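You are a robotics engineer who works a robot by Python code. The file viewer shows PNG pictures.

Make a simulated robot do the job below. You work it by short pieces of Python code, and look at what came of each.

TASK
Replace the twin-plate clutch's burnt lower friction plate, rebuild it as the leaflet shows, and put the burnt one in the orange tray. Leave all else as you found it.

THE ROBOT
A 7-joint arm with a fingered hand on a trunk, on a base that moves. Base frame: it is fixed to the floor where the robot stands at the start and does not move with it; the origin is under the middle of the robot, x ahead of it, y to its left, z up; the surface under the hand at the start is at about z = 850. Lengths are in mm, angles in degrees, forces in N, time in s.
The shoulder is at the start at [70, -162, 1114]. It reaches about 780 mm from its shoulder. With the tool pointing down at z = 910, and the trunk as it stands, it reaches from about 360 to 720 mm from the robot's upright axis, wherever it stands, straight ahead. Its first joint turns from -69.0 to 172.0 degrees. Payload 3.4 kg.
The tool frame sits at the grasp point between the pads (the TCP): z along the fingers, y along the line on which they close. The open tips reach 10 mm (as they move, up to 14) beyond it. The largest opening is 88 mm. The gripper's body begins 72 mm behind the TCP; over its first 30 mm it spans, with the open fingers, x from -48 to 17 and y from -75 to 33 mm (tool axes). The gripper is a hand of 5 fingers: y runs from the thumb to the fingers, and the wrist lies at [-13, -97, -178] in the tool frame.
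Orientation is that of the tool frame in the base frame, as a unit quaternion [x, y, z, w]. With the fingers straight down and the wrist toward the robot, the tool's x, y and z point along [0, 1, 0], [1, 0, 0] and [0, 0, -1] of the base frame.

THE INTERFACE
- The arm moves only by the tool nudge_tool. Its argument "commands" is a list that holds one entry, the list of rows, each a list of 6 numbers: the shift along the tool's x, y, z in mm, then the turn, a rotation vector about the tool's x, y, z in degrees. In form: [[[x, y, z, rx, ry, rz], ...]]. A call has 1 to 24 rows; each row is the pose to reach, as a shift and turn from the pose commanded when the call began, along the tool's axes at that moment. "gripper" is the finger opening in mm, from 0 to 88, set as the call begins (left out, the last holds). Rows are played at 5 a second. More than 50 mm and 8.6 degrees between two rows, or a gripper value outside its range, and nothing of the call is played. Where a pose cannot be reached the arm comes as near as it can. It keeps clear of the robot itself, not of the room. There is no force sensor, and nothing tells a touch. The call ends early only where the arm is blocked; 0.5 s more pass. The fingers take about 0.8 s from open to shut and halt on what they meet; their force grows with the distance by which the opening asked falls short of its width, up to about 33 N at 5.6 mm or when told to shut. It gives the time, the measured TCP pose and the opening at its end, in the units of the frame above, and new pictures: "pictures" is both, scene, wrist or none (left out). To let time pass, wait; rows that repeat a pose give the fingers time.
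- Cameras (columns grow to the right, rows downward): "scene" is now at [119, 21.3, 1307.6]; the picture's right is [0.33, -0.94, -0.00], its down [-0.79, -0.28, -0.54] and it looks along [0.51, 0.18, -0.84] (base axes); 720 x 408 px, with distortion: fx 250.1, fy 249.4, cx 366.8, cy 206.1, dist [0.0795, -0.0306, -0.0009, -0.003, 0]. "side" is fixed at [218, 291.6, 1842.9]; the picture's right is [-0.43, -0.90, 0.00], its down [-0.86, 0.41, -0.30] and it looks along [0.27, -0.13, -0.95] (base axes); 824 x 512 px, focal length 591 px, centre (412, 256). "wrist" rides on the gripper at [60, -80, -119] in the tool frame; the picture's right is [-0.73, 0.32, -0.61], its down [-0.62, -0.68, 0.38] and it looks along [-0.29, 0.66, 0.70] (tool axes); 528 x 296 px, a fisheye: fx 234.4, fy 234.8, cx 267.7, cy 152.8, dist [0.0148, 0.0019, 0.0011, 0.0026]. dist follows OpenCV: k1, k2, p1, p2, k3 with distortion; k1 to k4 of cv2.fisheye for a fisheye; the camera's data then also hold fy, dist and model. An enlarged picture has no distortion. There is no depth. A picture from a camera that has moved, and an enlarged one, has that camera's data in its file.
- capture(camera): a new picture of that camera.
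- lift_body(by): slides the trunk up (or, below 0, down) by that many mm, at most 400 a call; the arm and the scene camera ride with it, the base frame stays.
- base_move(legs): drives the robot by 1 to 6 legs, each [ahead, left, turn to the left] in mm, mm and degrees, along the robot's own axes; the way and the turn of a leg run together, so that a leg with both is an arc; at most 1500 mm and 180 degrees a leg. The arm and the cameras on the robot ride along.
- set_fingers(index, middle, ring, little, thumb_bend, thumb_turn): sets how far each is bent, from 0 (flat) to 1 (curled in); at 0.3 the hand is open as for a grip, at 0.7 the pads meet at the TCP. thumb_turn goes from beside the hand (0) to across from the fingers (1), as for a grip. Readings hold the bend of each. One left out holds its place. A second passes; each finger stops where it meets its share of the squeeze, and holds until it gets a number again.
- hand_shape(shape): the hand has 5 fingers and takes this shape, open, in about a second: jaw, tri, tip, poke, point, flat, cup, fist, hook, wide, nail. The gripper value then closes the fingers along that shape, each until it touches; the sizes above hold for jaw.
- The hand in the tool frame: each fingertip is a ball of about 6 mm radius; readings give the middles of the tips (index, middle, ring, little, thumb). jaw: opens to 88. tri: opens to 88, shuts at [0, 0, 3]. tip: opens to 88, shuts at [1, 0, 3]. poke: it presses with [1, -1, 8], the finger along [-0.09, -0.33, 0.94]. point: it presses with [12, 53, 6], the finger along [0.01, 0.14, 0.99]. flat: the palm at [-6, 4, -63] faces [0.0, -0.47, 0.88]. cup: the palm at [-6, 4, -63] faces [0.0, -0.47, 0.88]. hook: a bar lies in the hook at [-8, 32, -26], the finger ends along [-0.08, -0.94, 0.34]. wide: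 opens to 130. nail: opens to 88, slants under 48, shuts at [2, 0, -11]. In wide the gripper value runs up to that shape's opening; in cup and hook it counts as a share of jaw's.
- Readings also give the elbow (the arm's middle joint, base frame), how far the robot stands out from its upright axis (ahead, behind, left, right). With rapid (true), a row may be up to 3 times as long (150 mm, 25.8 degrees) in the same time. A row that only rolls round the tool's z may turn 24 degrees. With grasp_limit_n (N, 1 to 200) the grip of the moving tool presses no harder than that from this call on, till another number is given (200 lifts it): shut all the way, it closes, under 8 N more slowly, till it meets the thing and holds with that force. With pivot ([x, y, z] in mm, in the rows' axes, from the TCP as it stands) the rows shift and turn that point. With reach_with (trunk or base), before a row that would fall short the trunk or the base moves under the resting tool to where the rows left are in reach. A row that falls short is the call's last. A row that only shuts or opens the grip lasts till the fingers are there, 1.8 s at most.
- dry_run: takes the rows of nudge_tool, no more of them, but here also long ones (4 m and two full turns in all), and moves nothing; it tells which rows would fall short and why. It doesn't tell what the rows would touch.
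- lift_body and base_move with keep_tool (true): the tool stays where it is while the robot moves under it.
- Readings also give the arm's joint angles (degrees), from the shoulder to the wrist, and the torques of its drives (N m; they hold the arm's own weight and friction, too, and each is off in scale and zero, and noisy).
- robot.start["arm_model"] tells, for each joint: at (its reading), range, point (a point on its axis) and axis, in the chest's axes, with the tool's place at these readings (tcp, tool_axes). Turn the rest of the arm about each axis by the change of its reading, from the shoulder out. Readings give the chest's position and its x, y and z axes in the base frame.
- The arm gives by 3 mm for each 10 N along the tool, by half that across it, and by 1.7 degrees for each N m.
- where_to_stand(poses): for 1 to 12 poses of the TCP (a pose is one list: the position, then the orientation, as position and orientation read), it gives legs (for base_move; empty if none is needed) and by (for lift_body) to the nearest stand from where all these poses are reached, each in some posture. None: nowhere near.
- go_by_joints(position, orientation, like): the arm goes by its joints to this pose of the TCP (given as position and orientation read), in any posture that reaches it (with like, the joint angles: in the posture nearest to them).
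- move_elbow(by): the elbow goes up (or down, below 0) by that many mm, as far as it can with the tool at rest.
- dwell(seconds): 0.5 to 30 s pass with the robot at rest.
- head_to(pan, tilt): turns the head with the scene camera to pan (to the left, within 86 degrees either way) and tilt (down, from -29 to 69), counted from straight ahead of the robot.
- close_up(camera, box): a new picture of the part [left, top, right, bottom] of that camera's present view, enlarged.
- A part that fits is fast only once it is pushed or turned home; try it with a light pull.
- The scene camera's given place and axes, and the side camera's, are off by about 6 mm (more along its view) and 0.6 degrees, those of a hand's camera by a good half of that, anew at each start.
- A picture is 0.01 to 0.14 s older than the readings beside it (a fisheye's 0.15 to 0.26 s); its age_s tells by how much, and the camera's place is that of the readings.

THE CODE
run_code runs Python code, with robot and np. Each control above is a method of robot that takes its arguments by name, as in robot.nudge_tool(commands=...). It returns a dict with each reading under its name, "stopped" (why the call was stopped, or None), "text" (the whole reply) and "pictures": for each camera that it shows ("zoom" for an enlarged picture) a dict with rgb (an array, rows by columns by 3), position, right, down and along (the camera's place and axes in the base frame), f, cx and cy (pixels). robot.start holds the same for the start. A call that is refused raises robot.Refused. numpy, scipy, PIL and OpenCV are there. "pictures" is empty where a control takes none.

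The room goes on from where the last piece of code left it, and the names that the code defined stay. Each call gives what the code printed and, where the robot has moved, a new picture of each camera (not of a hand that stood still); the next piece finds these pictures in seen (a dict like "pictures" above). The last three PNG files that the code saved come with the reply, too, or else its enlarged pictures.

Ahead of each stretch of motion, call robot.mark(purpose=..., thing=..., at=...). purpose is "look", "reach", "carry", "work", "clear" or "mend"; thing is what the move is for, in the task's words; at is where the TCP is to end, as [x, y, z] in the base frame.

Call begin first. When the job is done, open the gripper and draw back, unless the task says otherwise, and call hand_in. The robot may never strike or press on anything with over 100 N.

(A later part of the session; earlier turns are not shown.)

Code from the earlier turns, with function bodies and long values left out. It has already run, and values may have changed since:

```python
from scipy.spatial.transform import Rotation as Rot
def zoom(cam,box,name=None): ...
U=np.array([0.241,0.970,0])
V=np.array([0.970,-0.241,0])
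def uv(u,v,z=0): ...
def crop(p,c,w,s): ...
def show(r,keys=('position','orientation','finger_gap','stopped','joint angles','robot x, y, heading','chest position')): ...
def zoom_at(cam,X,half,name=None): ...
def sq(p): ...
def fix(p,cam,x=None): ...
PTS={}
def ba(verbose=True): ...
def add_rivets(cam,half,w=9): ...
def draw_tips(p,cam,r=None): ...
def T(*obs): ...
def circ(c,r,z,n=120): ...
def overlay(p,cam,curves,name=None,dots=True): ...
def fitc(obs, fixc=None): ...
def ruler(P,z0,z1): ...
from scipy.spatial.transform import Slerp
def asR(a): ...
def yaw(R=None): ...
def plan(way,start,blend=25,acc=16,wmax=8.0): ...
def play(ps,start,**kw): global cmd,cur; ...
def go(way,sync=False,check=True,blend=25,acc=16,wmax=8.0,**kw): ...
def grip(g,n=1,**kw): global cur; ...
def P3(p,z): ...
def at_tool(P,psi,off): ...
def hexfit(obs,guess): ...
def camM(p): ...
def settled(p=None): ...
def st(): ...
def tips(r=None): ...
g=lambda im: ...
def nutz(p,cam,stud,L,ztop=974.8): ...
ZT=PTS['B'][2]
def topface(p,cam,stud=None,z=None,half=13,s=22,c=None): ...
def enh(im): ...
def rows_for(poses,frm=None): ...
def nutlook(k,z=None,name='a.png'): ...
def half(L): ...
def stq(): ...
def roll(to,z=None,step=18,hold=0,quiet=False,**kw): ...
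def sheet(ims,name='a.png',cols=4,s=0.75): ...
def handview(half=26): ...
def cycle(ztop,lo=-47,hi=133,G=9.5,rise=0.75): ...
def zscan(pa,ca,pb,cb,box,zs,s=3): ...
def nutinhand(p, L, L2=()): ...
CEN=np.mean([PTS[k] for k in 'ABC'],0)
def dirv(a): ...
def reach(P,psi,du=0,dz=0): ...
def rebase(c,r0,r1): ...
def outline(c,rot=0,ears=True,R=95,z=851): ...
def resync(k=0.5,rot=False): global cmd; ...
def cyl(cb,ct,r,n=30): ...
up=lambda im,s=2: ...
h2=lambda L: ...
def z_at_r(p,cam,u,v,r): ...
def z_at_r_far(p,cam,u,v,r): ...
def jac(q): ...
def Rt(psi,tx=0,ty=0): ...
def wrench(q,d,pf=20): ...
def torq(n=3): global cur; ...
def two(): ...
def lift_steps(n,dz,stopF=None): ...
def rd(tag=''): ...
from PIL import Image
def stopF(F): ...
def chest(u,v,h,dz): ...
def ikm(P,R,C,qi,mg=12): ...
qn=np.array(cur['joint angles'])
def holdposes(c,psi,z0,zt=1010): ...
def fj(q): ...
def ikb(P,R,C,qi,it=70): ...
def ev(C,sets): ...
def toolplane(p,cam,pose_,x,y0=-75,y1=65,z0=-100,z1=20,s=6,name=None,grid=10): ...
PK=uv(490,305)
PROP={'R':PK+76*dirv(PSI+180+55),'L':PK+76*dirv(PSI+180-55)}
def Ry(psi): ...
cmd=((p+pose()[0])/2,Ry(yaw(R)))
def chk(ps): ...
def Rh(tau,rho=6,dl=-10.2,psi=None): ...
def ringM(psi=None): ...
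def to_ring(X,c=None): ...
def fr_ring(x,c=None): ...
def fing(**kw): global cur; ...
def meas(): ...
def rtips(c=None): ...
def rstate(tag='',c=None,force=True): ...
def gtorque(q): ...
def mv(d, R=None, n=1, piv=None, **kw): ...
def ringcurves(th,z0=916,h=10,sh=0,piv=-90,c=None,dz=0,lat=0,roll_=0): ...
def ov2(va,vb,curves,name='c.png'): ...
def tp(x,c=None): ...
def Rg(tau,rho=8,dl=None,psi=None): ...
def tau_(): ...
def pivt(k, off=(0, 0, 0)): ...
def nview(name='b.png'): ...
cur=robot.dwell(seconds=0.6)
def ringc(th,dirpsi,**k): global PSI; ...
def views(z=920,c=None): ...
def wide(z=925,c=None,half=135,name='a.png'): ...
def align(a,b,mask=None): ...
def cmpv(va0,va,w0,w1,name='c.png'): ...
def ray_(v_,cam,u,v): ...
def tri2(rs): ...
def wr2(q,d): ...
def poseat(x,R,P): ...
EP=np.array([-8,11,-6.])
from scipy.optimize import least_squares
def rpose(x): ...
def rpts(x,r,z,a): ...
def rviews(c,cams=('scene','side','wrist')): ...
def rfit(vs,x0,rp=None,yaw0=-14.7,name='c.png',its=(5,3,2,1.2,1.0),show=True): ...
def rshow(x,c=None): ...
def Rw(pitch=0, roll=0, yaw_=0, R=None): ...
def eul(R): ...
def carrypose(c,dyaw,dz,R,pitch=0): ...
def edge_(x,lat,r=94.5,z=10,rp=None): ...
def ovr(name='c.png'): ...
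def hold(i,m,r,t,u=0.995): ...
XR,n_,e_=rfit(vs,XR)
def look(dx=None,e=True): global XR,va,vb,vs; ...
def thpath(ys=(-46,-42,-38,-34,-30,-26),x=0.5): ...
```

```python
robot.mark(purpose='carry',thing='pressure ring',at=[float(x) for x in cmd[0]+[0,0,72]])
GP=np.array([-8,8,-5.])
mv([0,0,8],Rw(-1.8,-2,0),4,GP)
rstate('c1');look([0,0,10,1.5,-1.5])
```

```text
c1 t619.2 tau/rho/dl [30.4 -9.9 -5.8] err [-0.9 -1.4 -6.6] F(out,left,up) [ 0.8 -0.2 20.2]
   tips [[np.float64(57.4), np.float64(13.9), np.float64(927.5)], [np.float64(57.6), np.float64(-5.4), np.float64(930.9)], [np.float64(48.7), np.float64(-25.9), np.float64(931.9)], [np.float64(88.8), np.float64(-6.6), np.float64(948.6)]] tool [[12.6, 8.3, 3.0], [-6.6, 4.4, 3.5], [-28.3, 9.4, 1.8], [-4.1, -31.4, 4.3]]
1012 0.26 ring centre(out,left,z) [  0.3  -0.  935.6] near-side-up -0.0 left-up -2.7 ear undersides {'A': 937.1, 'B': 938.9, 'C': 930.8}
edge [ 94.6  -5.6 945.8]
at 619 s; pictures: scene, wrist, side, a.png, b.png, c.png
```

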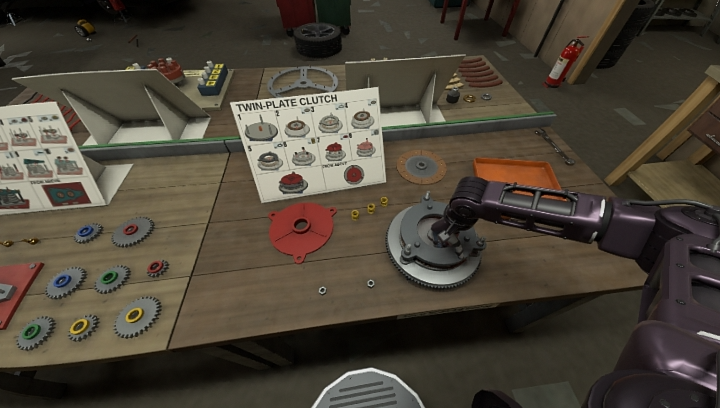

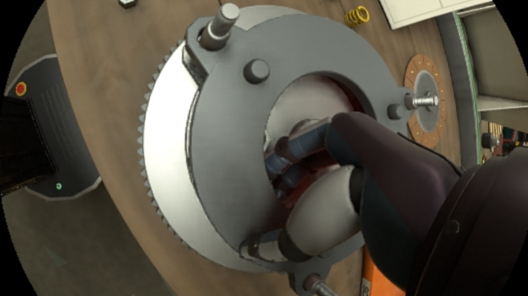

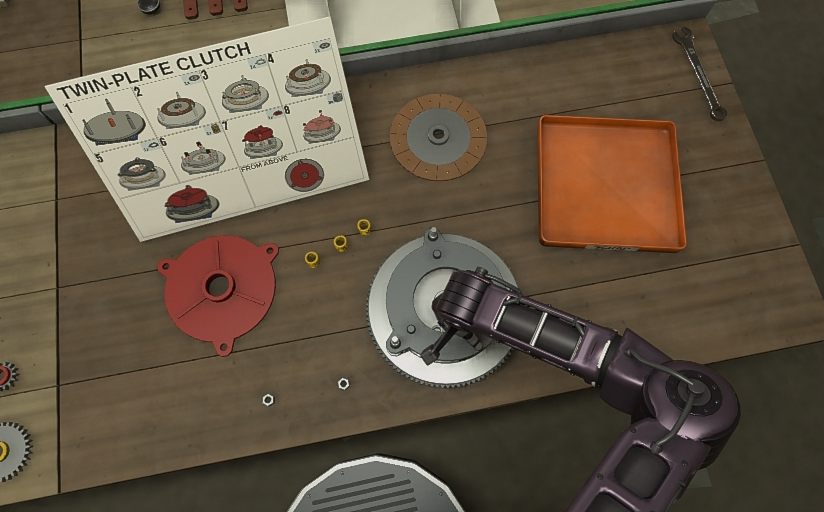

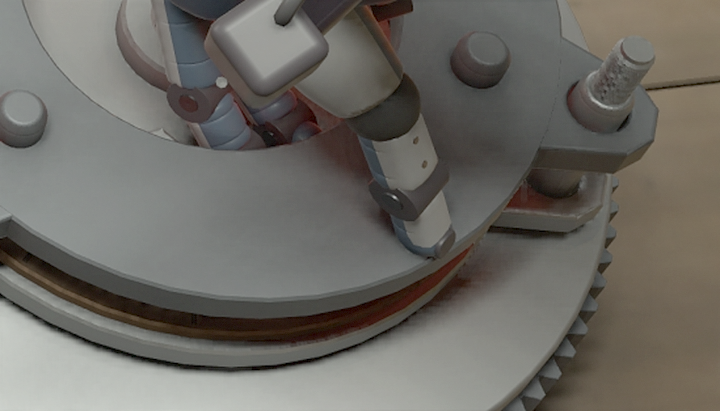

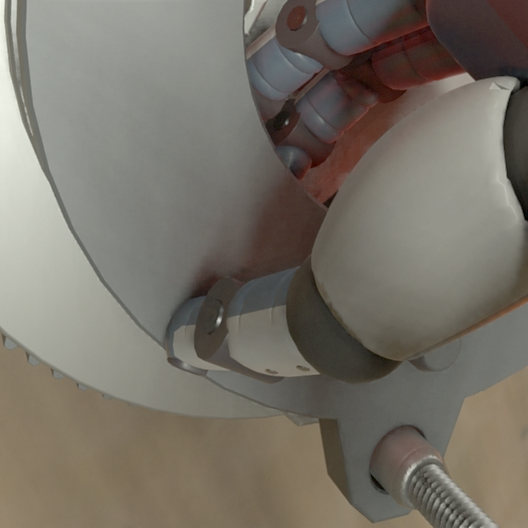

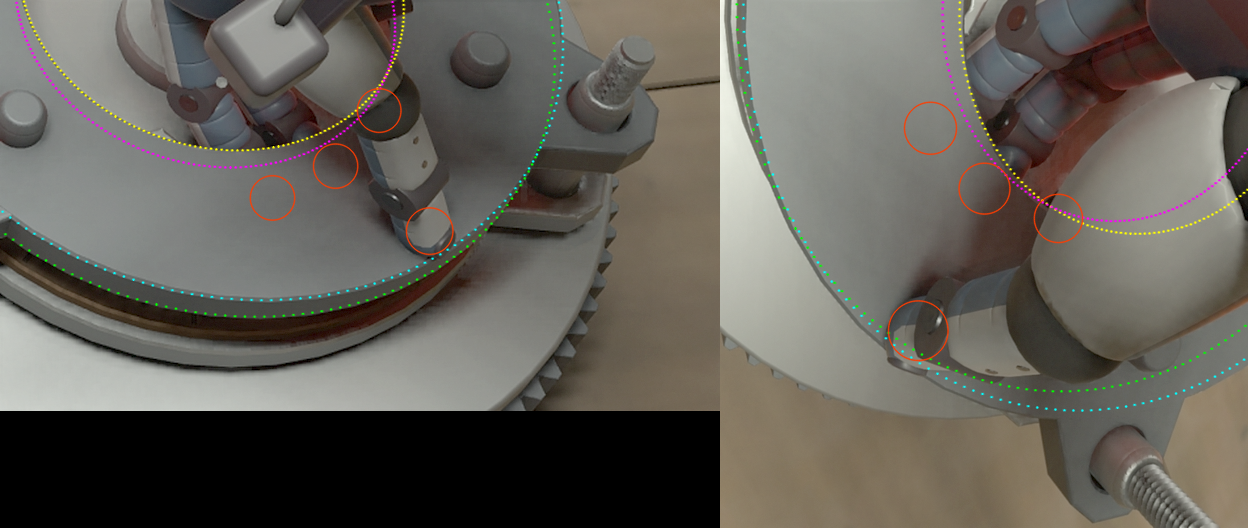

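```python
mv([0,-0.5,16],Rw(-0.5,1.4,0),5,GP)
rstate('c2');look([0,0,16,0.3,1.5])
```

```text
c2 t620.5 tau/rho/dl [29.9 -9.3 -6.1] err [-0.9 -0.1 -1.3] F(out,left,up) [-0.5  1.6 18.9]
   tips [[np.float64(57.0), np.float64(14.4), np.float64(948.9)], [np.float64(57.5), np.float64(-4.4), np.float64(952.2)], [np.float64(48.5), np.float64(-24.7), np.float64(953.2)], [np.float64(87.5), np.float64(-5.2), np.float64(969.0)]] tool [[12.1, 8.5, 3.0], [-6.6, 4.4, 3.5], [-28.1, 9.5, 1.5], [-3.7, -29.8, 4.0]]
1032 0.27 ring centre(out,left,z) [  0.8   1.  958.3] near-side-up -2.0 left-up -2.1 ear undersides {'A': 963.0, 'B': 958.2, 'C': 953.8}
edge [ 95.4  -4.7 965.2]
at 620 s; pictures: scene, wrist, side, a.png, b.png, c.png
```

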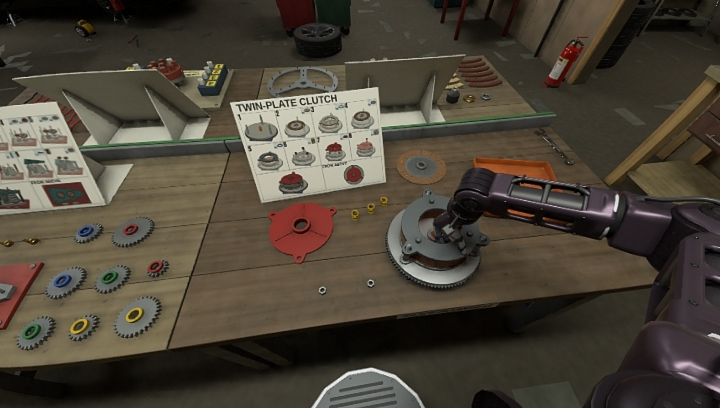

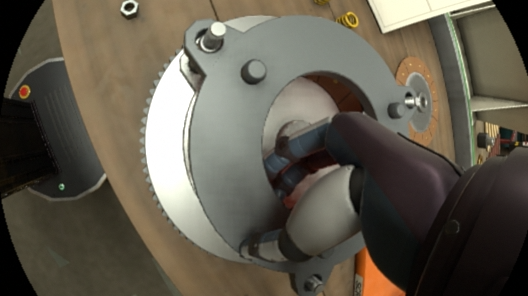

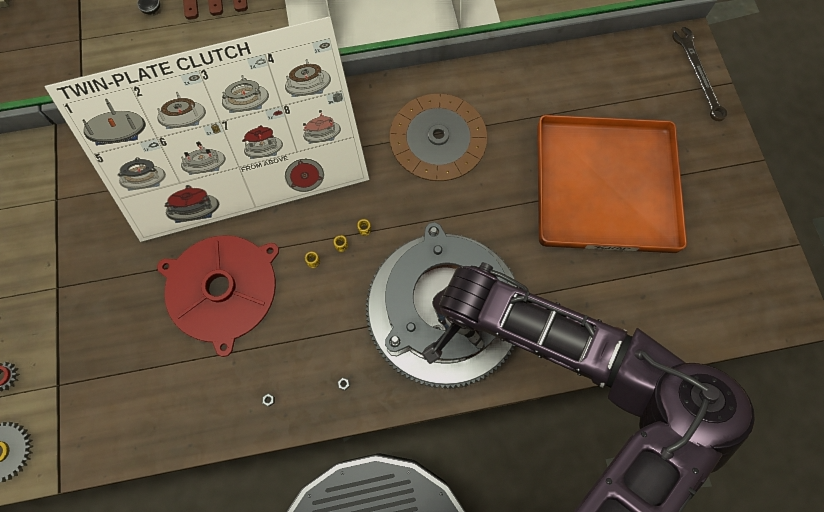

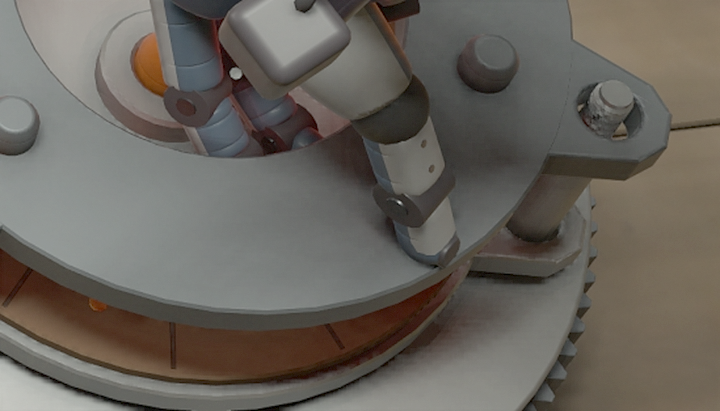

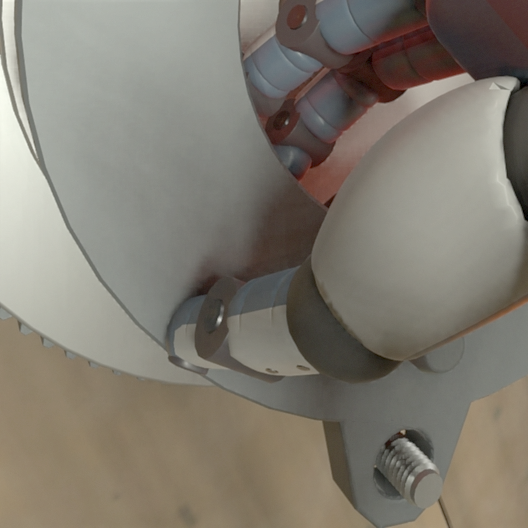

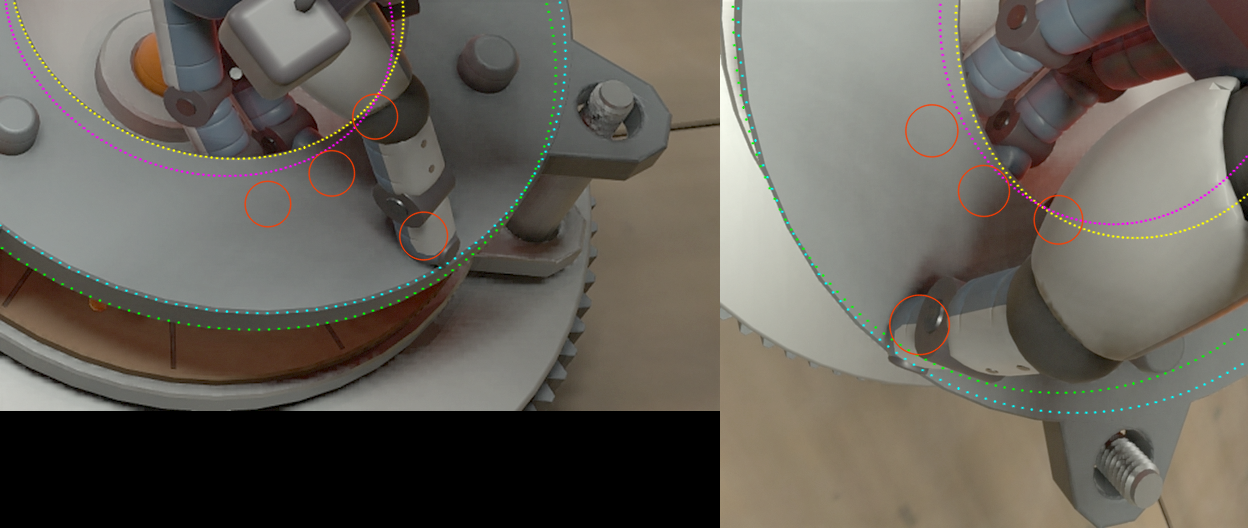

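```python
mv([0,0,41],Rw(0.8,1.0,0),8,GP)
rstate('c3');look([0,0,41,-0.8,1],False)
def ringoutline(c,yaw0,z):
    a=np.linspace(0,2*np.pi,120);out=[P3(c,z)+np.c_[95*np.cos(a),95*np.sin(a),0*a],P3(c,z)+np.c_[52.3*np.cos(a),52.3*np.sin(a),0*a]]
    for k in range(3):
        d=dirv(yaw0+120*k);n=dirv(yaw0+120*k+90)
        pl=np.array([93*d+18*n,113*d+12*n,119*d+5*n,119*d-5*n,113*d-12*n,93*d-18*n])
        out.append(P3(c,z)+np.concatenate([np.linspace(pl[i],pl[i+1],6) for i in range(5)]))
    return out
sp=zoom('side',[140,190,540,440])
overlay(dict(sp,rgb=g(sp['rgb'])),'side',ringoutline(PK,-14.7,858),'a.png');
```

```text
c3 t622.5 tau/rho/dl [29.9 -8.5 -7.4] err [-2.2 -0.1 -0.4] F(out,left,up) [-5.3 -0.2 17.5]
   tips [[np.float64(53.0), np.float64(12.3), np.float64(988.9)], [np.float64(54.5), np.float64(-4.1), np.float64(993.8)], [np.float64(49.3), np.float64(-23.7), np.float64(997.4)], [np.float64(87.0), np.float64(1.8), np.float64(1010.6)]] tool [[9.4, 12.0, 4.0], [-6.7, 6.1, 2.9], [-27.1, 6.2, 0.2], [4.0, -29.3, 3.7]]
935 0.26 ring centre(out,left,z) [ -0.9  -0.4 998.5] near-side-up -4.3 left-up -5.6 ear undersides {'A': 1009.1, 'B': 999.7, 'C': 986.8}
at 623 s; pictures: scene, wrist, side, b.png, c.png, a.png
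```

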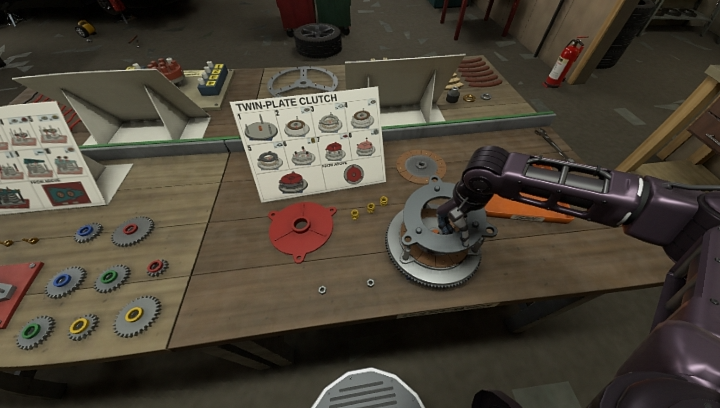

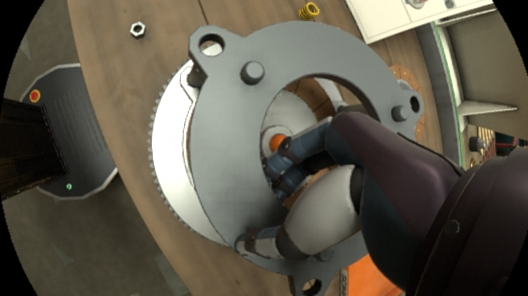

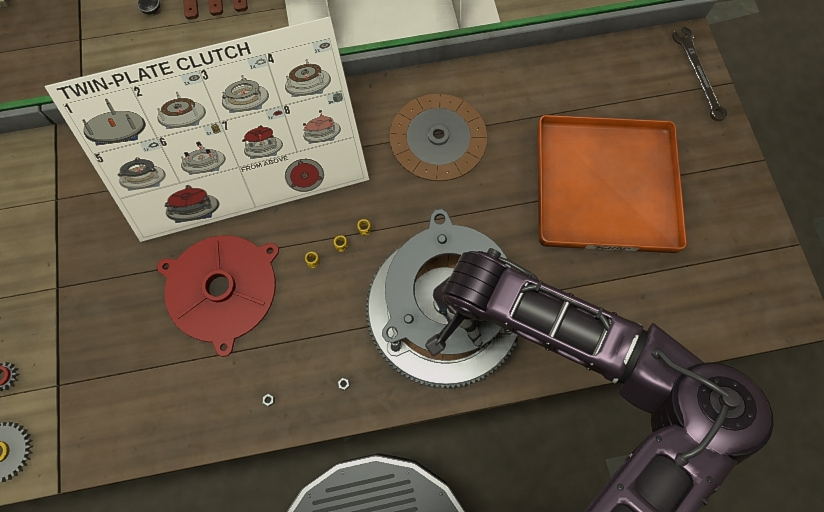

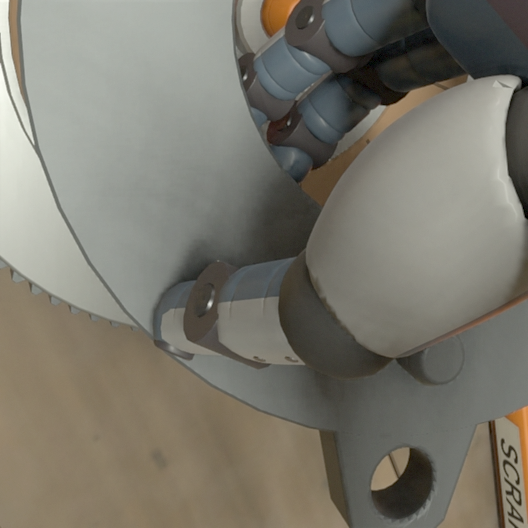

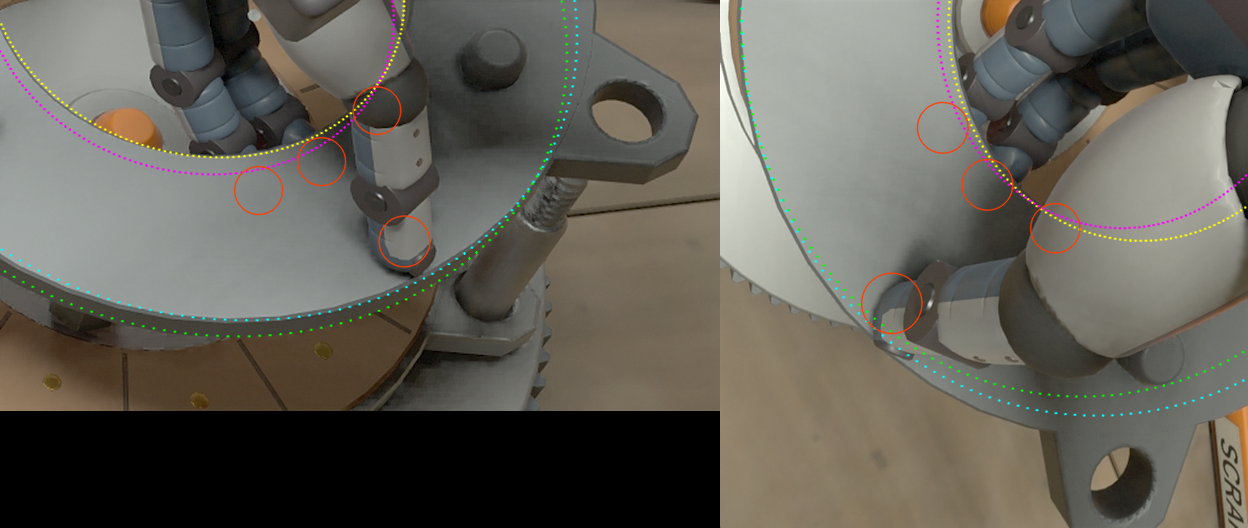

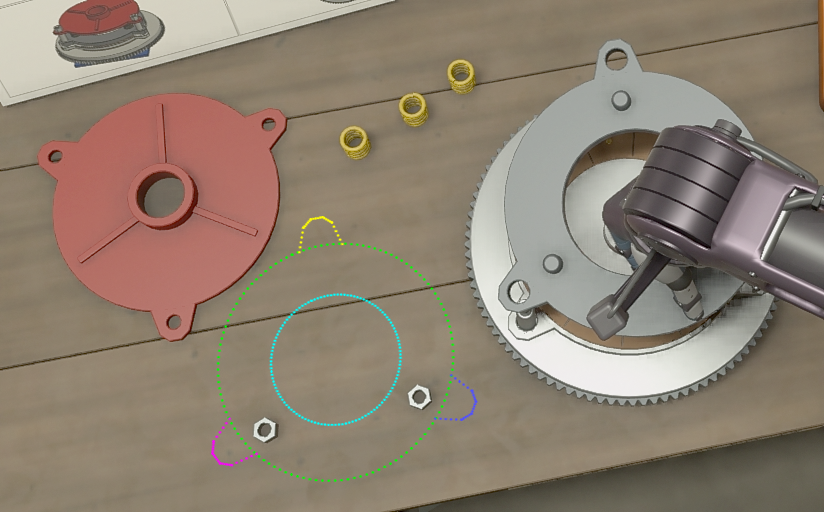

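```python
def sst(s): s=min(max(s,0),1);return s*s*(3-2*s)
def carry(D,R1,n,fx,fz,fr,piv=GP,up=0):
    A=cmd[0]+cmd[1]@piv;sl=Slerp([0,1],Rot.from_matrix(np.array([cmd[1],R1])));ps=[]
    for i in range(1,n+1):
        sx=sst((i-fx[0])/(fx[1]-fx[0]));sz=sst((i-fz[0])/(fz[1]-fz[0]));Ri=sl(sst((i-fr[0])/(fr[1]-fr[0]))).as_matrix()
        ps.append((A+np.array([D[0]*sx,D[1]*sx,up*sst(i/4)*(1-sz)+D[2]*sz])-Ri@piv,Ri))
    return ps
D=np.r_[PK[:2]-XR[:2],-112]
ps=carry(D,Rw(3,3,0),24,(1,16),(13,24),(0,5),up=6)
print(chk(ps))
robot.mark(purpose='carry',thing='pressure ring',at=[float(x) for x in ps[-1][0]+[0,0,-28]])
play(ps,cmd)
rstate('pk',c=PK)
XR=XR+np.r_[D,0,0];XR[3:]=[0,-1]
vs=rviews(XR[:3]);XR,n_,e_=rfit(vs,XR,its=(8,5,3,2,1.2,1));print(n_,e_);rshow(XR,PK)
va,vb=views(XR[2]+10,XR[:2])
```

```text
ok
pk t627.8 tau/rho/dl [30.7 -5.8 -8.9] err [-1.5 -0.8  0.1] F(out,left,up) [-0.5  0.6  2.7]
   tips [[np.float64(64.9), np.float64(6.2), np.float64(894.6)], [np.float64(65.5), np.float64(-8.7), np.float64(903.6)], [np.float64(58.4), np.float64(-19.7), np.float64(899.8)], [np.float64(62.8), np.float64(17.1), np.float64(889.5)]] tool [[4.9, -5.7, -3.8], [-9.7, -13.2, -9.7], [-21.8, -7.0, -8.9], [15.3, 0.4, -1.6]]
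487 0.22408395205263817
ring centre(out,left,z) [  4.5  -0.9 896.2] near-side-up 10.2 left-up 6.5 ear undersides {'A': 874.6, 'B': 901.9, 'C': 912.0}
at 628 s; pictures: scene, wrist, side, a.png, b.png
```

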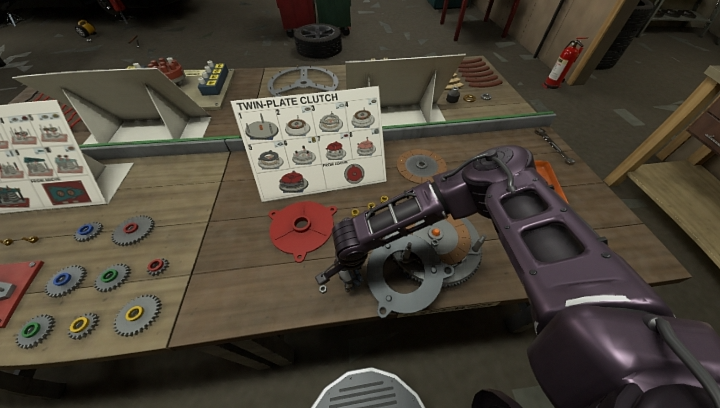

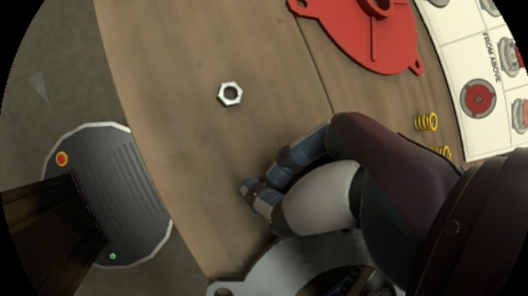

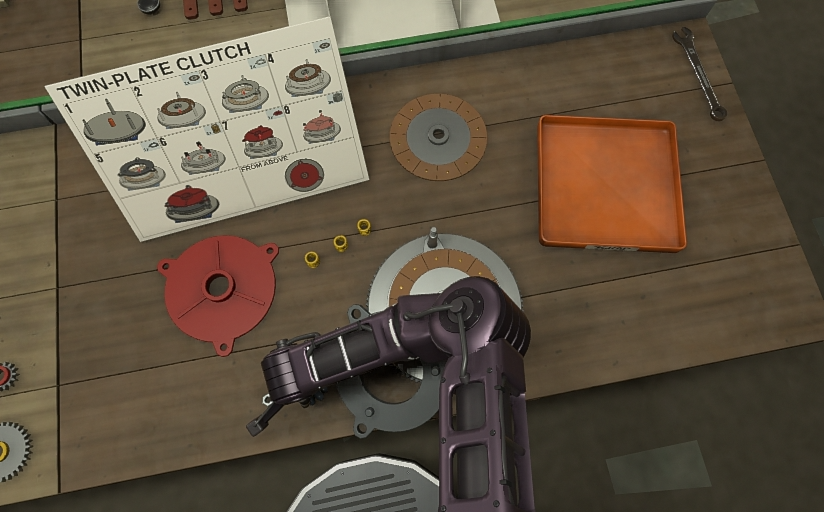

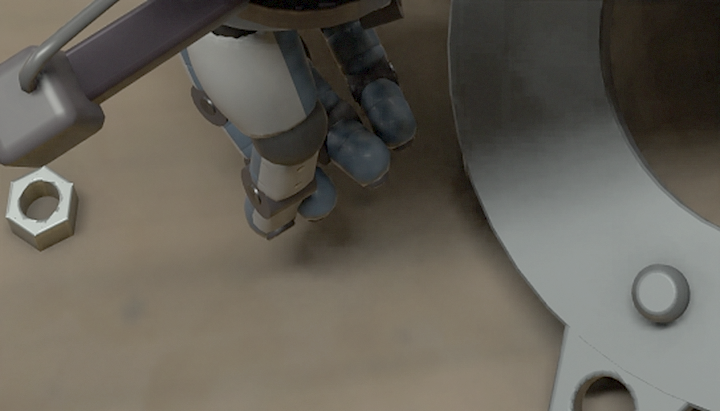

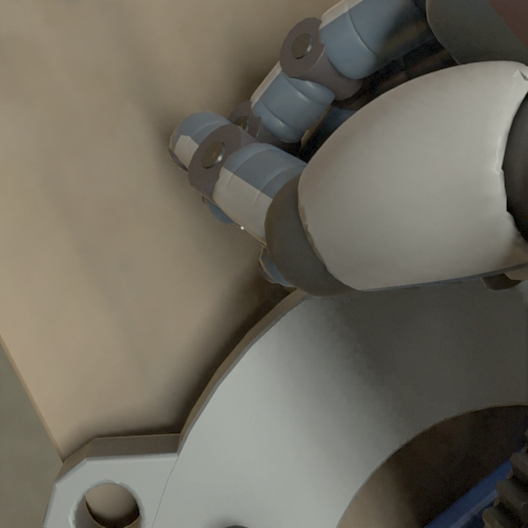

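```python
z1=zoom('scene',[320,190,500,330]);Image.fromarray(g(z1['rgb'])).save('a.png')
z2=zoom('side',[300,220,540,450]);Image.fromarray(g(z2['rgb'])).save('b.png')
z3=zoom('wrist',[170,170,420,296]);Image.fromarray(g(z3['rgb'])).save('c.png')
print(cur['text'])
```

```text
time: 627.8
position: [351.8, 401.5, 888.2]
orientation: [0.6, 0.753, -0.213, -0.165]
finger_gap: 0.0
shape: fingers
bend: [0.76, 0.79, 0.76, 1.0, 0.73, 0.93]
fingertips: [[4.9, -5.7, -3.8], [-9.7, -13.2, -9.7], [-21.8, -7.0, -8.9], [-29.3, -8.4, -56.4], [15.3, 0.4, -1.6]]
joint angles: [77.0, 19.5, -119.1, 103.9, 61.3, -60.1, 69.6]
joint torques: [11.11, -1.05, 4.71, 0.48, 0.07, 0.06, -0.07]
elbow: [297.7, 177.6, 1223.3]
joints allow a turn about the tool's z of: [80.0, -100.0]
trunk travel left (down, up): [-793.0, 147.0]
robot x, y, heading: [5.0, 495.3, -13.9]
stands out: [439.0, 261.0, 261.0, 309.0]
chest position: [5.2, 496.7, 1304.3]
chest axes: [[0.9714, -0.2373, -0.0008], [0.2373, 0.9714, 0.0011], [0.0006, -0.0012, 1.0]]
head pan, tilt: [-7.9, 52.1]
at 628 s; pictures: a.png, b.png, c.png
```

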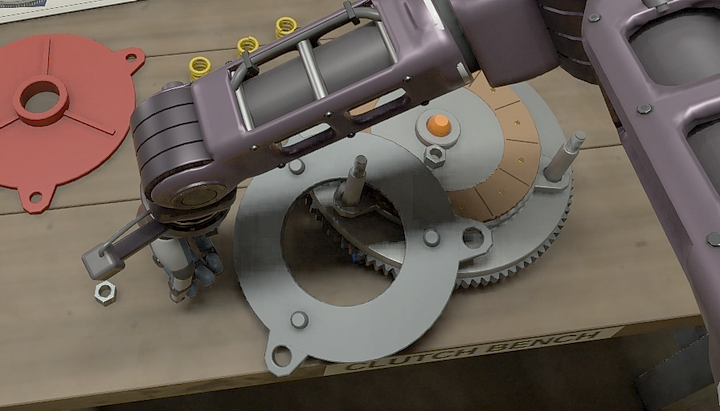

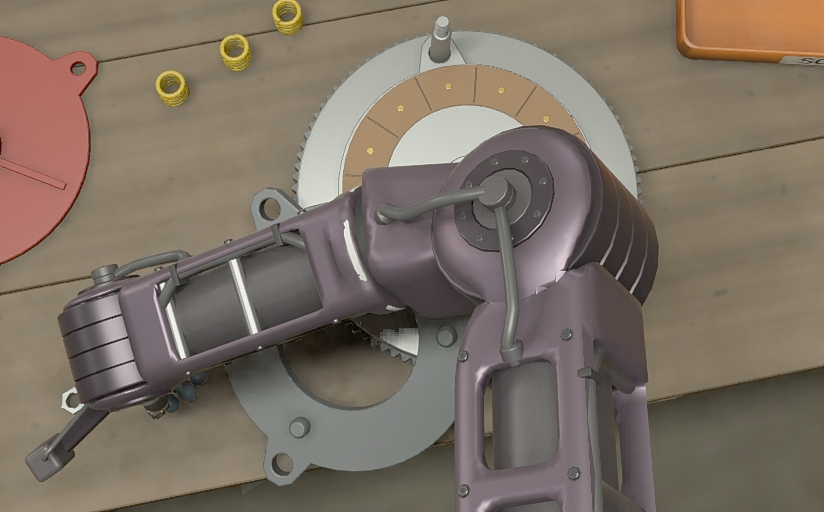

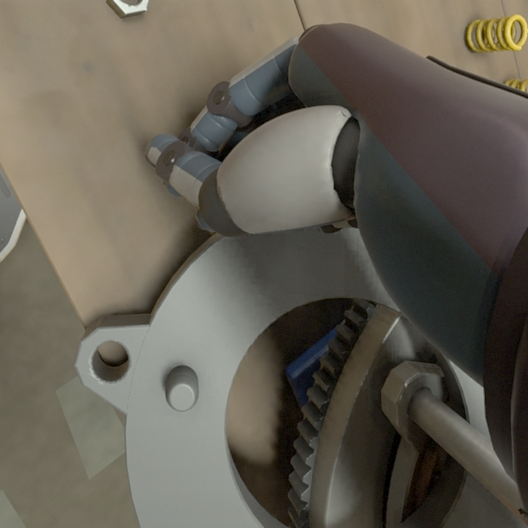

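```python
zs=zoom('scene',[320,190,500,330]);zd=zoom('side',[300,220,540,450]);zw=zoom('wrist',[170,170,420,296])
pC,e=tri2([ray_(zs,'scene',298,319),ray_(zd,'side',298,427),ray_(zw,'wrist',181,396)]);print('pegC',pC.round(1),e)
pB,e=tri2([ray_(zs,'scene',432,237),ray_(zd,'side',446,336)]);print('pegB',pB.round(1),e)
hC,e=tri2([ray_(zs,'scene',281,356),ray_(zd,'side',283,464),ray_(zw,'wrist',109,361)]);print('holeC',hC.round(1),e)
print(robot.start['arm_model'])
```

```text
pegC [295.2 333.1 889. ] [np.float64(0.79), np.float64(0.53), np.float64(0.31)]
pegB [303.  214.1 930.2] [np.float64(0.16), np.float64(0.16)]
holeC [278.8 354.2 867.7] [np.float64(0.91), np.float64(0.65), np.float64(0.57)]
{'at': [156.41, 68.18, -121.22, 128.51, 96.07, -80.74, 56.91], 'range': [[-66.0, 170.0], [-23.0, 147.0], [-147.0, 147.0], [2.0, 144.0], [-164.0, 164.0], [-81.0, 81.0], [-172.0, 172.0]], 'point': [[69.9, -92.9, 0.2], [69.9, -159.4, 0.3], [83.6, -245.4, 32.1], [138.4, -436.9, 121.0], [199.9, -382.9, 154.0], [293.5, -236.0, 188.3], [326.6, -236.2, 144.4]], 'axis': [[0.0, -1.0, 0.002], [0.9165, -0.0008, -0.4], [0.1487, -0.9277, 0.3425], [-0.5913, 0.1942, 0.7827], [0.5276, 0.8272, 0.1934], [0.669, -0.5449, 0.5055], [0.6016, -0.0024, -0.7988]], 'slides': [False, False, False, False, False, False, False], 'tcp': [390.4, -223.9, 10.4], 'tool_axes': [[0.0005, 1.0, -0.0026], [1.0, -0.0005, -0.0002], [-0.0002, -0.0026, -1.0]]}
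at 628 s; pictures: 2311_zoom.png, 2312_zoom.png, 2313_zoom.png
```

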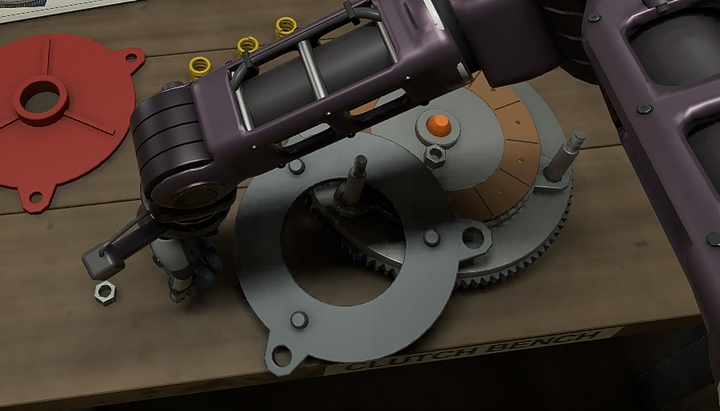

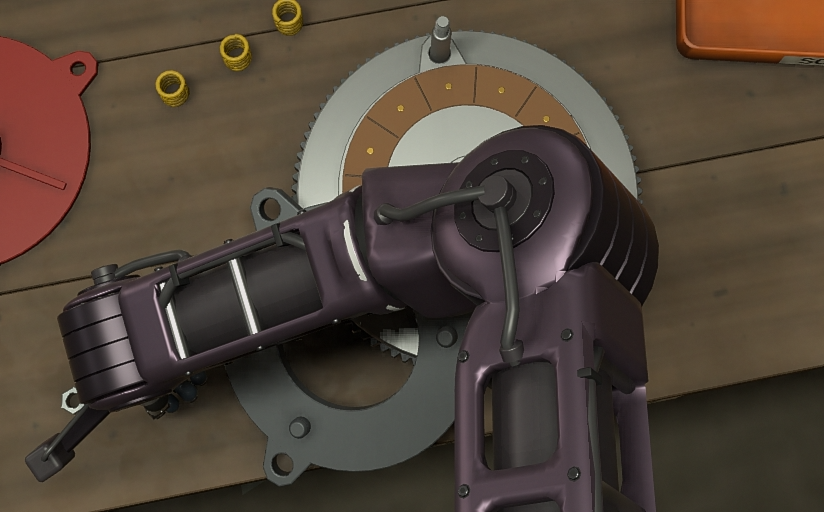

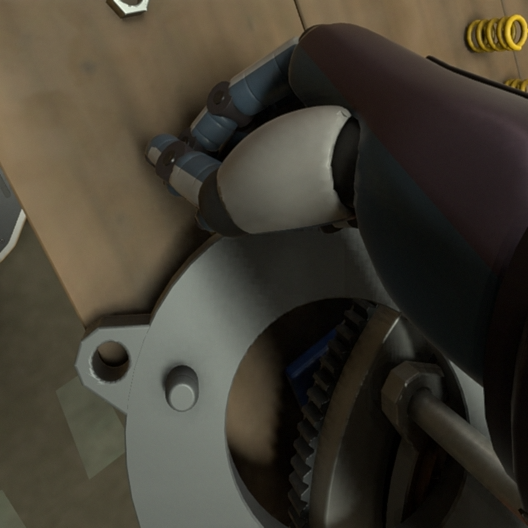

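```python
o,d=ray_(zs,'scene',297,165)
f_=lambda s:[np.linalg.norm(o+d*s[0]-pC)-125.2,np.linalg.norm(o+d*s[0]-pB)-125.2]
for s0 in (650,720,800):
    r=least_squares(f_,[s0]);print((o+d*r.x[0]).round(1),r.fun.round(1))
pA=o+d*least_squares(f_,[760]).x[0]
n=np.cross(pC-pA,pB-pA);n/=np.linalg.norm(n);n*=np.sign(n[2]);c=(pA+pB+pC)/3-20*n
x0=np.r_[c,np.degrees(np.arctan(-n[0]/n[2])),np.degrees(np.arctan(-n[1]/n[2]))];print(x0.round(1))
yawF=np.degrees(np.arctan2(*(pA-c-20*n)[[1,0]]));print(yawF)
vs=[('scene',zs),('side',zd),('wrist',zw)]
XR,n_,e_=rfit(vs,x0,yaw0=yawF,its=(3,2,1.2,1));print(XR.round(1),n_,e_)
print('tilt',np.degrees(np.arccos(rpose(XR)[1][2,2])),'u,v',XR[:3]@U,XR[:3]@V)
overlay(dict(zs,rgb=g(zs['rgb'])),'scene',[np.array([P3(PTS[k],ZT) for k in 'ABC']),np.array([P3(CEN,934.7)]),np.array([uv(u,v,850.5) for u in range(100,560,6) for v in (180,)]),np.array([P3(PROP[k],862.5) for k in 'LR'])],'a.png');
```

```text
[405.1 286.4 926.5] [ 0. -0.]
[405.1 286.4 926.5] [ 0. -0.]
[405.1 286.4 926.5] [ 0. -0.]
[338.1 271.7 896.6  11.3 -18.4]
6.875830623309043
[337.9 272.2 897.6  11.4 -18.5] 972 0.24427881513683675
tilt 21.331421790611422 u,v 345.4823714324658 262.12070224347264
at 628 s; pictures: a.png
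```

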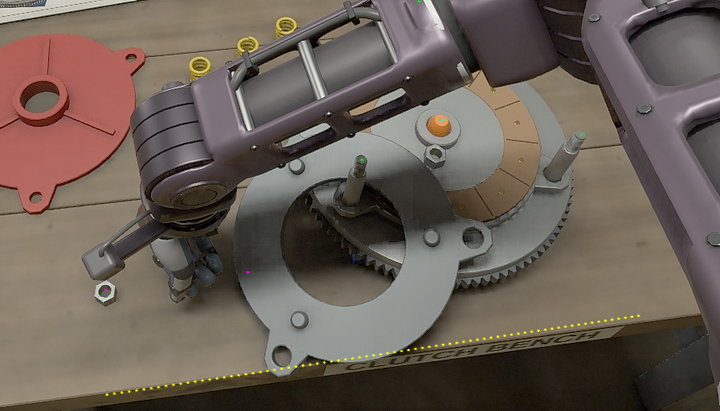

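```python
def frameR(psi,n=(0,0,1)):
    n=np.array(n,float);n/=np.linalg.norm(n);i=dirv(psi);i=i-n*(i@n);i/=np.linalg.norm(i);return np.array([i,np.cross(n,i),n]).T   # inward, left, up
PG=dict(tau=-56.,E=np.array([-15,13,-21.6]))
def pgrip(c,psi,n=(0,0,1),tau=None,roll=0,ri=52.3):
    F=frameR(psi,n);tau=PG['tau'] if tau is None else tau
    R=F@Rot.from_euler('x',roll,degrees=True).as_matrix()@Ry(0)@Rot.from_euler('X',tau,degrees=True).as_matrix()
    return (np.array(c,float)-ri*F[:,0]-R@PG['E'],R)
nF=rpose(XR)[1][:,2];XF=XR.copy()
p,R=pgrip(P3(CEN,920),-14.7);print(p.round(1),R.round(2),'wrist',(p+R@[-13,-97,-178]).round(0))
PK2=uv(490,275)
sets=[('pick',[pgrip(XF[:3]+[0,0,40],-3,nF,-45),pgrip(XF[:3],-3,nF,-45),pgrip(XF[:3],-3,nF),pgrip(XF[:3]+[0,0,105],-3)]),
      ('park',[pgrip(P3(PK2,1000),-14),pgrip(P3(PK2,860),-14),pgrip(P3(PK2,860),-14,tau=-42),pgrip(P3(PK2,900),-14,tau=-42)]),
      ('clutch',[pgrip(P3(CEN,1000),-14.7),pgrip(P3(CEN,915),-14.7),pgrip(P3(CEN,905),-14.7,tau=-42),pgrip(P3(CEN,905),-14.7,tau=-62)])]
def score(C,sets):
    m_=1e9
    for nm,ps in sets:
        q=qn
        for P,R in ps:
            q,e,m,j=ikb(P,R,C,q,45);m_=min(m_,m-(50 if e>3 else 0))
            if m_<0: return m_
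    return m_
import time;t0=time.time();res=[]
for u in (400,480,560):
  for v in (-480,-400,-320,-240):
    for dz in (-200,-100,0,100):
        res.append((round(score(chest(u,v,-13.9,dz),sets),1),u,v,dz))
res.sort(reverse=True);print(res[:14],time.time()-t0)
print(ev(chest(*res[0][1:3],-13.9,res[0][3]),sets))
print('now',ev(chest(481,-114,-13.9,200),sets))
```

```text
[357.7 174.8 897.1] [[ 0.25  0.54  0.8 ]
 [ 0.97 -0.14 -0.21]
 [ 0.    0.83 -0.56]] wrist [159. 213. 916.]
[(np.float64(29.5), 560, -320, 100), (np.float64(27.2), 560, -400, 100), (np.float64(26.1), 480, -320, 100), (np.float64(25.3), 480, -400, 100), (np.float64(25.0), 480, -480, 0), (np.float64(20.8), 560, -480, -200), (np.float64(20.8), 480, -400, 0), (np.float64(19.0), 480, -480, -100), (np.float64(17.9), 400, -320, 100), (np.float64(16.7), 400, -480, -100), (np.float64(16.2), 480, -480, -200), (np.float64(16.2), 400, -400, 0), (np.float64(15.6), 400, -480, -200), (np.float64(15.5), 560, -240, 100)] 9.903327703475952
pick 44/4,52/4,49/6,29/4 | park 31/4,37/2,38/2,36/6 | clutch 38/5,60/2,30/5,56/6
now pick 36/6,32/6,19/6,19/4 | park 31/4,24/6,29/2,30/2 | clutch 28/4,44/1,34/2,41/6
at 628 s; pictures: none, as the robot has not moved
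```

```python
cmd=settled()
pre=pgrip(XF[:3]+[-15,0,125],-3,(0,0,1),-45);print(pre[0].round(1))
way=[(cmd[0]+[-10,5,90],cmd[1],35,30),(pre[0],pre[1],35,0)]
ps=plan(way,cmd);print(len(ps),chk(ps[::2]+[ps[-1]]))
for p,R in ps[::2]: print(p.round(0),(p+R@[-13,-97,-178]).round(0),(p+R@[60,-80,-119]).round(0))
```

```text
[277.5 289.6 998.1]
15 would fall short: row 5, 6, 7, 8, 9 (row 5: joint 4, 6 at its end (1 is at the shoulder); short by 18.0 mm and 10.0 degrees; another posture of the arm reaches the last p
[352. 402. 901.] [ 364.  392. 1104.] [ 332.  460. 1044.]
[345. 404. 961.] [ 357.  394. 1163.] [ 325.  462. 1103.]
[334. 388. 981.] [ 305.  375. 1182.] [ 288.  444. 1118.]
[321. 366. 985.] [ 242.  351. 1172.] [ 244.  422. 1108.]
[308. 343. 989.] [ 183.  329. 1149.] [ 205.  401. 1090.]
[295. 321. 993.] [ 133.  310. 1115.] [ 172.  382. 1065.]
[283. 299. 997.] [  96.  293. 1075.] [ 148.  364. 1038.]
[277. 290. 998.] [  83.  287. 1055.] [ 140.  357. 1026.]
at 628 s; pictures: scene, wrist, side
```

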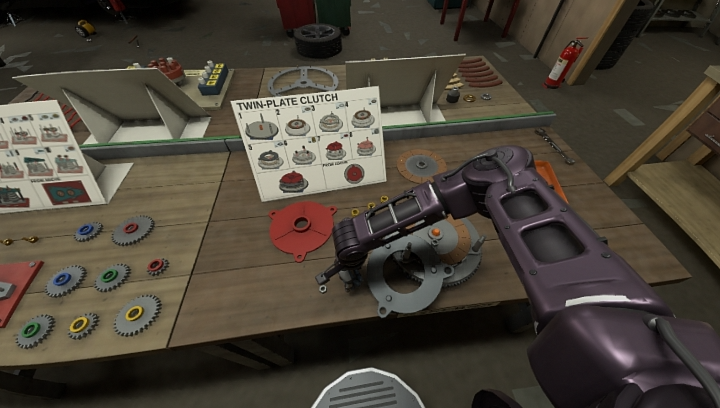

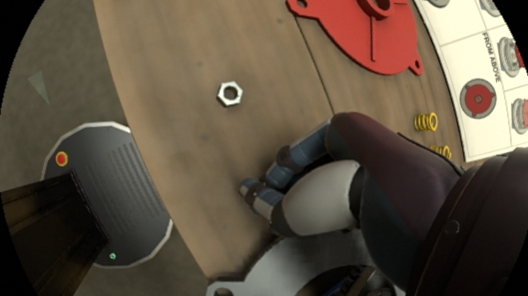

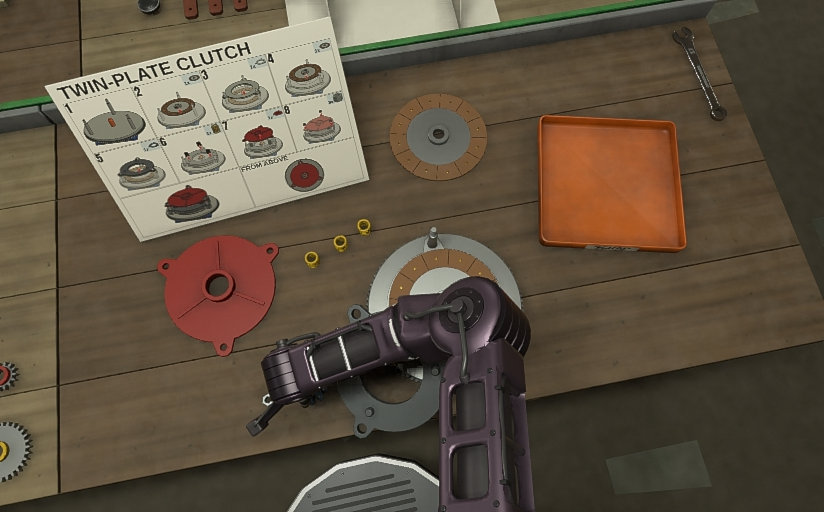

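```python
print(qn)
def follow(C,q,poses,n=6):
    out=[];P0,R0_=poses[0];q,e,m,j=ikb(P0,R0_,C,q,40)
    for (Pa,Ra),(Pb,Rb) in zip(poses[:-1],poses[1:]):
        sl=Slerp([0,1],Rot.from_matrix(np.array([Ra,Rb])));mm=1e9
        for s in np.linspace(0,1,n+1)[1:]:
            q,e,m,j=ikb(Pa+(Pb-Pa)*s,sl(s).as_matrix(),C,q,14);mm=min(mm,m-(50 if e>3 else 0))
        el=C[0]+C[1]@fj(q)[3][3];out.append((round(mm),q.round(0),el.round(0)))
    return out
allp=[pre]+sets[0][1]+sets[1][1]+sets[2][1]
for u,v,dz in ((481,-340,100),(481,-400,50),(540,-340,100)):
    C=chest(u,v,-13.9,dz);off=uv(u-481,v+114,dz-200)
    print(u,v,dz)
    for r in follow(C,cur['joint angles'],[(cmd[0]+[0,0,200]+off,cmd[1])]+allp): print('  ',*r)
```

```text
[  97.    70.4 -114.6  104.   111.4  -40.3  -39.4]
481 -340 100
   10 [  78.   57. -111.  124.  -26.  -61.  110.] [ -63.   96. 1160.]
   21 [ 24.  44. -59.  99. -68. -39.  97.] [-123.  159.  998.]
   46 [ 11.  32. -38.  91. -89. -24. 105.] [-149.  215.  948.]
   40 [  18.   35.  -52.   80. -111.  -40.  132.] [-125.  201.  962.]
   30 [ 17.  41. -38. 114. -40. -34.  79.] [-140.  172.  982.]
   28 [ 20.   5. -43. 101. -56. -50.  64.] [-66. 338. 926.]
   28 [ 19.   5. -52.  72. -84. -48. 105.] [-70. 342. 924.]
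   29 [ 20.   7. -49.  83. -55. -48.  79.] [-70. 334. 925.]
   29 [ 19.   6. -45.  91. -49. -51.  67.] [-72. 336. 924.]
   34 [ 22.  33. -25.  93. -37. -24.  73.] [-101.  192.  975.]
   52 [ 21.  29. -29.  77. -80. -20. 115.] [-98. 213. 961.]
   54 [ 27.  37. -40.  83. -31. -27.  79.] [-93. 178. 990.]
   33 [ 25.  31. -40.  69. -97. -32. 139.] [-86. 205. 971.]
481 -400 50
   16 [  83.   54. -103.  115.  -14.  -51.  103.] [-102.  116. 1130.]
   30 [ 37.  42. -61.  95. -55. -35.  91.] [-136.  169.  972.]
   50 [ 23.  32. -41.  88. -70. -22.  91.] [-156.  216.  919.]
   43 [  29.   34.  -53.   78. -103.  -34.  129.] [-140.  207.  932.]
   37 [ 34.  41. -45. 107. -27. -35.  75.] [-139.  172.  967.]
   28 [ 33.   5. -43.  94. -46. -51.  61.] [-63. 340. 912.]
   28 [ 31.   5. -54.  69. -71. -47.  99.] [-76. 344. 902.]
   29 [ 32.   7. -51.  78. -43. -50.  74.] [-72. 335. 907.]
   28 [ 32.   6. -46.  85. -38. -53.  64.] [-71. 338. 907.]
   32 [ 38.  33. -33.  82. -27. -24.  69.] [-101.  196.  965.]
   52 [ 35.  29. -35.  68. -67. -19. 107.] [-101.  218.  945.]
   54 [ 44.  37. -52.  73. -20. -27.  79.] [-94. 182. 986.]
   34 [ 37.  28. -41.  61. -94. -26. 138.] [-93. 222. 947.]
540 -340 100
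   9 [  75.   67. -106.  122.  -31.  -49.  113.] [-102.  135. 1164.]
   26 [ 26.  52. -62.  97. -75. -38. 112.] [-124.  187. 1028.]
   48 [ 12.  41. -40.  88. -97. -26. 122.] [-145.  235.  973.]
   30 [  22.   43.  -58.   77. -110.  -46.  142.] [-115.  224.  989.]
   32 [ 16.  51. -37. 112. -46. -29.  95.] [-149.  192. 1017.]
   31 [ 17.  13. -37. 107. -50. -46.  62.] [-77. 358. 924.]
   35 [ 15.  12. -45.  79. -84. -42. 106.] [-83. 366. 920.]
   35 [ 16.  14. -43.  89. -51. -43.  76.] [-83. 357. 922.]
   35 [ 15.  13. -39.  97. -43. -46.  63.] [-84. 361. 921.]
   39 [ 21.  38. -20.  88. -35. -16.  75.] [-102.  230.  986.]
   40 [ 17.  17.   3.  72. -57.   8.  72.] [-80. 319. 936.]
   45 [ 27.  42. -39.  78. -32. -19.  85.] [ -92.  214. 1006.]
   33 [ 20.  10.  13.  63. -43.  21.  48.] [-60. 345. 934.]
at 628 s; pictures: none, as the robot has not moved
```

```python
robot.mark(purpose='mend',thing='pressure ring',at=[float(x) for x in pre[0]])
go([(cmd[0]+[0,10,150],cmd[1],40)])
cur=robot.base_move(legs=[[-226,0,0]]);print(cur['stopped'],cur['robot x, y, heading'])
cur=robot.lift_body(by=-100)
cur=robot.head_to(pan=-18,tilt=40)
cmd=settled();print(cmd[0].round(1),cur['joint angles'],cur['chest position'])
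ps=plan([(pre[0],pre[1],35,0)],cmd);print(len(ps),chk(ps))
```

```text
t 629.4 tcp [ 353.55  412.84 1037.84] yaw 12.7 tilt [-28.81  -6.85] err [-0.25  1.9  -0.76] (end [-2.2   0.56 -0.2 ] ) gap 0.0 q [96.4, 21.8, -112.0, 118.0, 79.9, -68.3, 71.2] tq [11.65, -0.05, 5.54, -0.45, 0.11, -0.07, -0.04]
None [-210.6, 547.6, -13.8]
[133.6 465.3 939.1] [95.9, 21.7, -111.9, 117.8, 79.6, -68.5, 71.2] [-213.7, 548.9, 1212.3]
12 ok
at 634 s; pictures: scene, wrist, side
```

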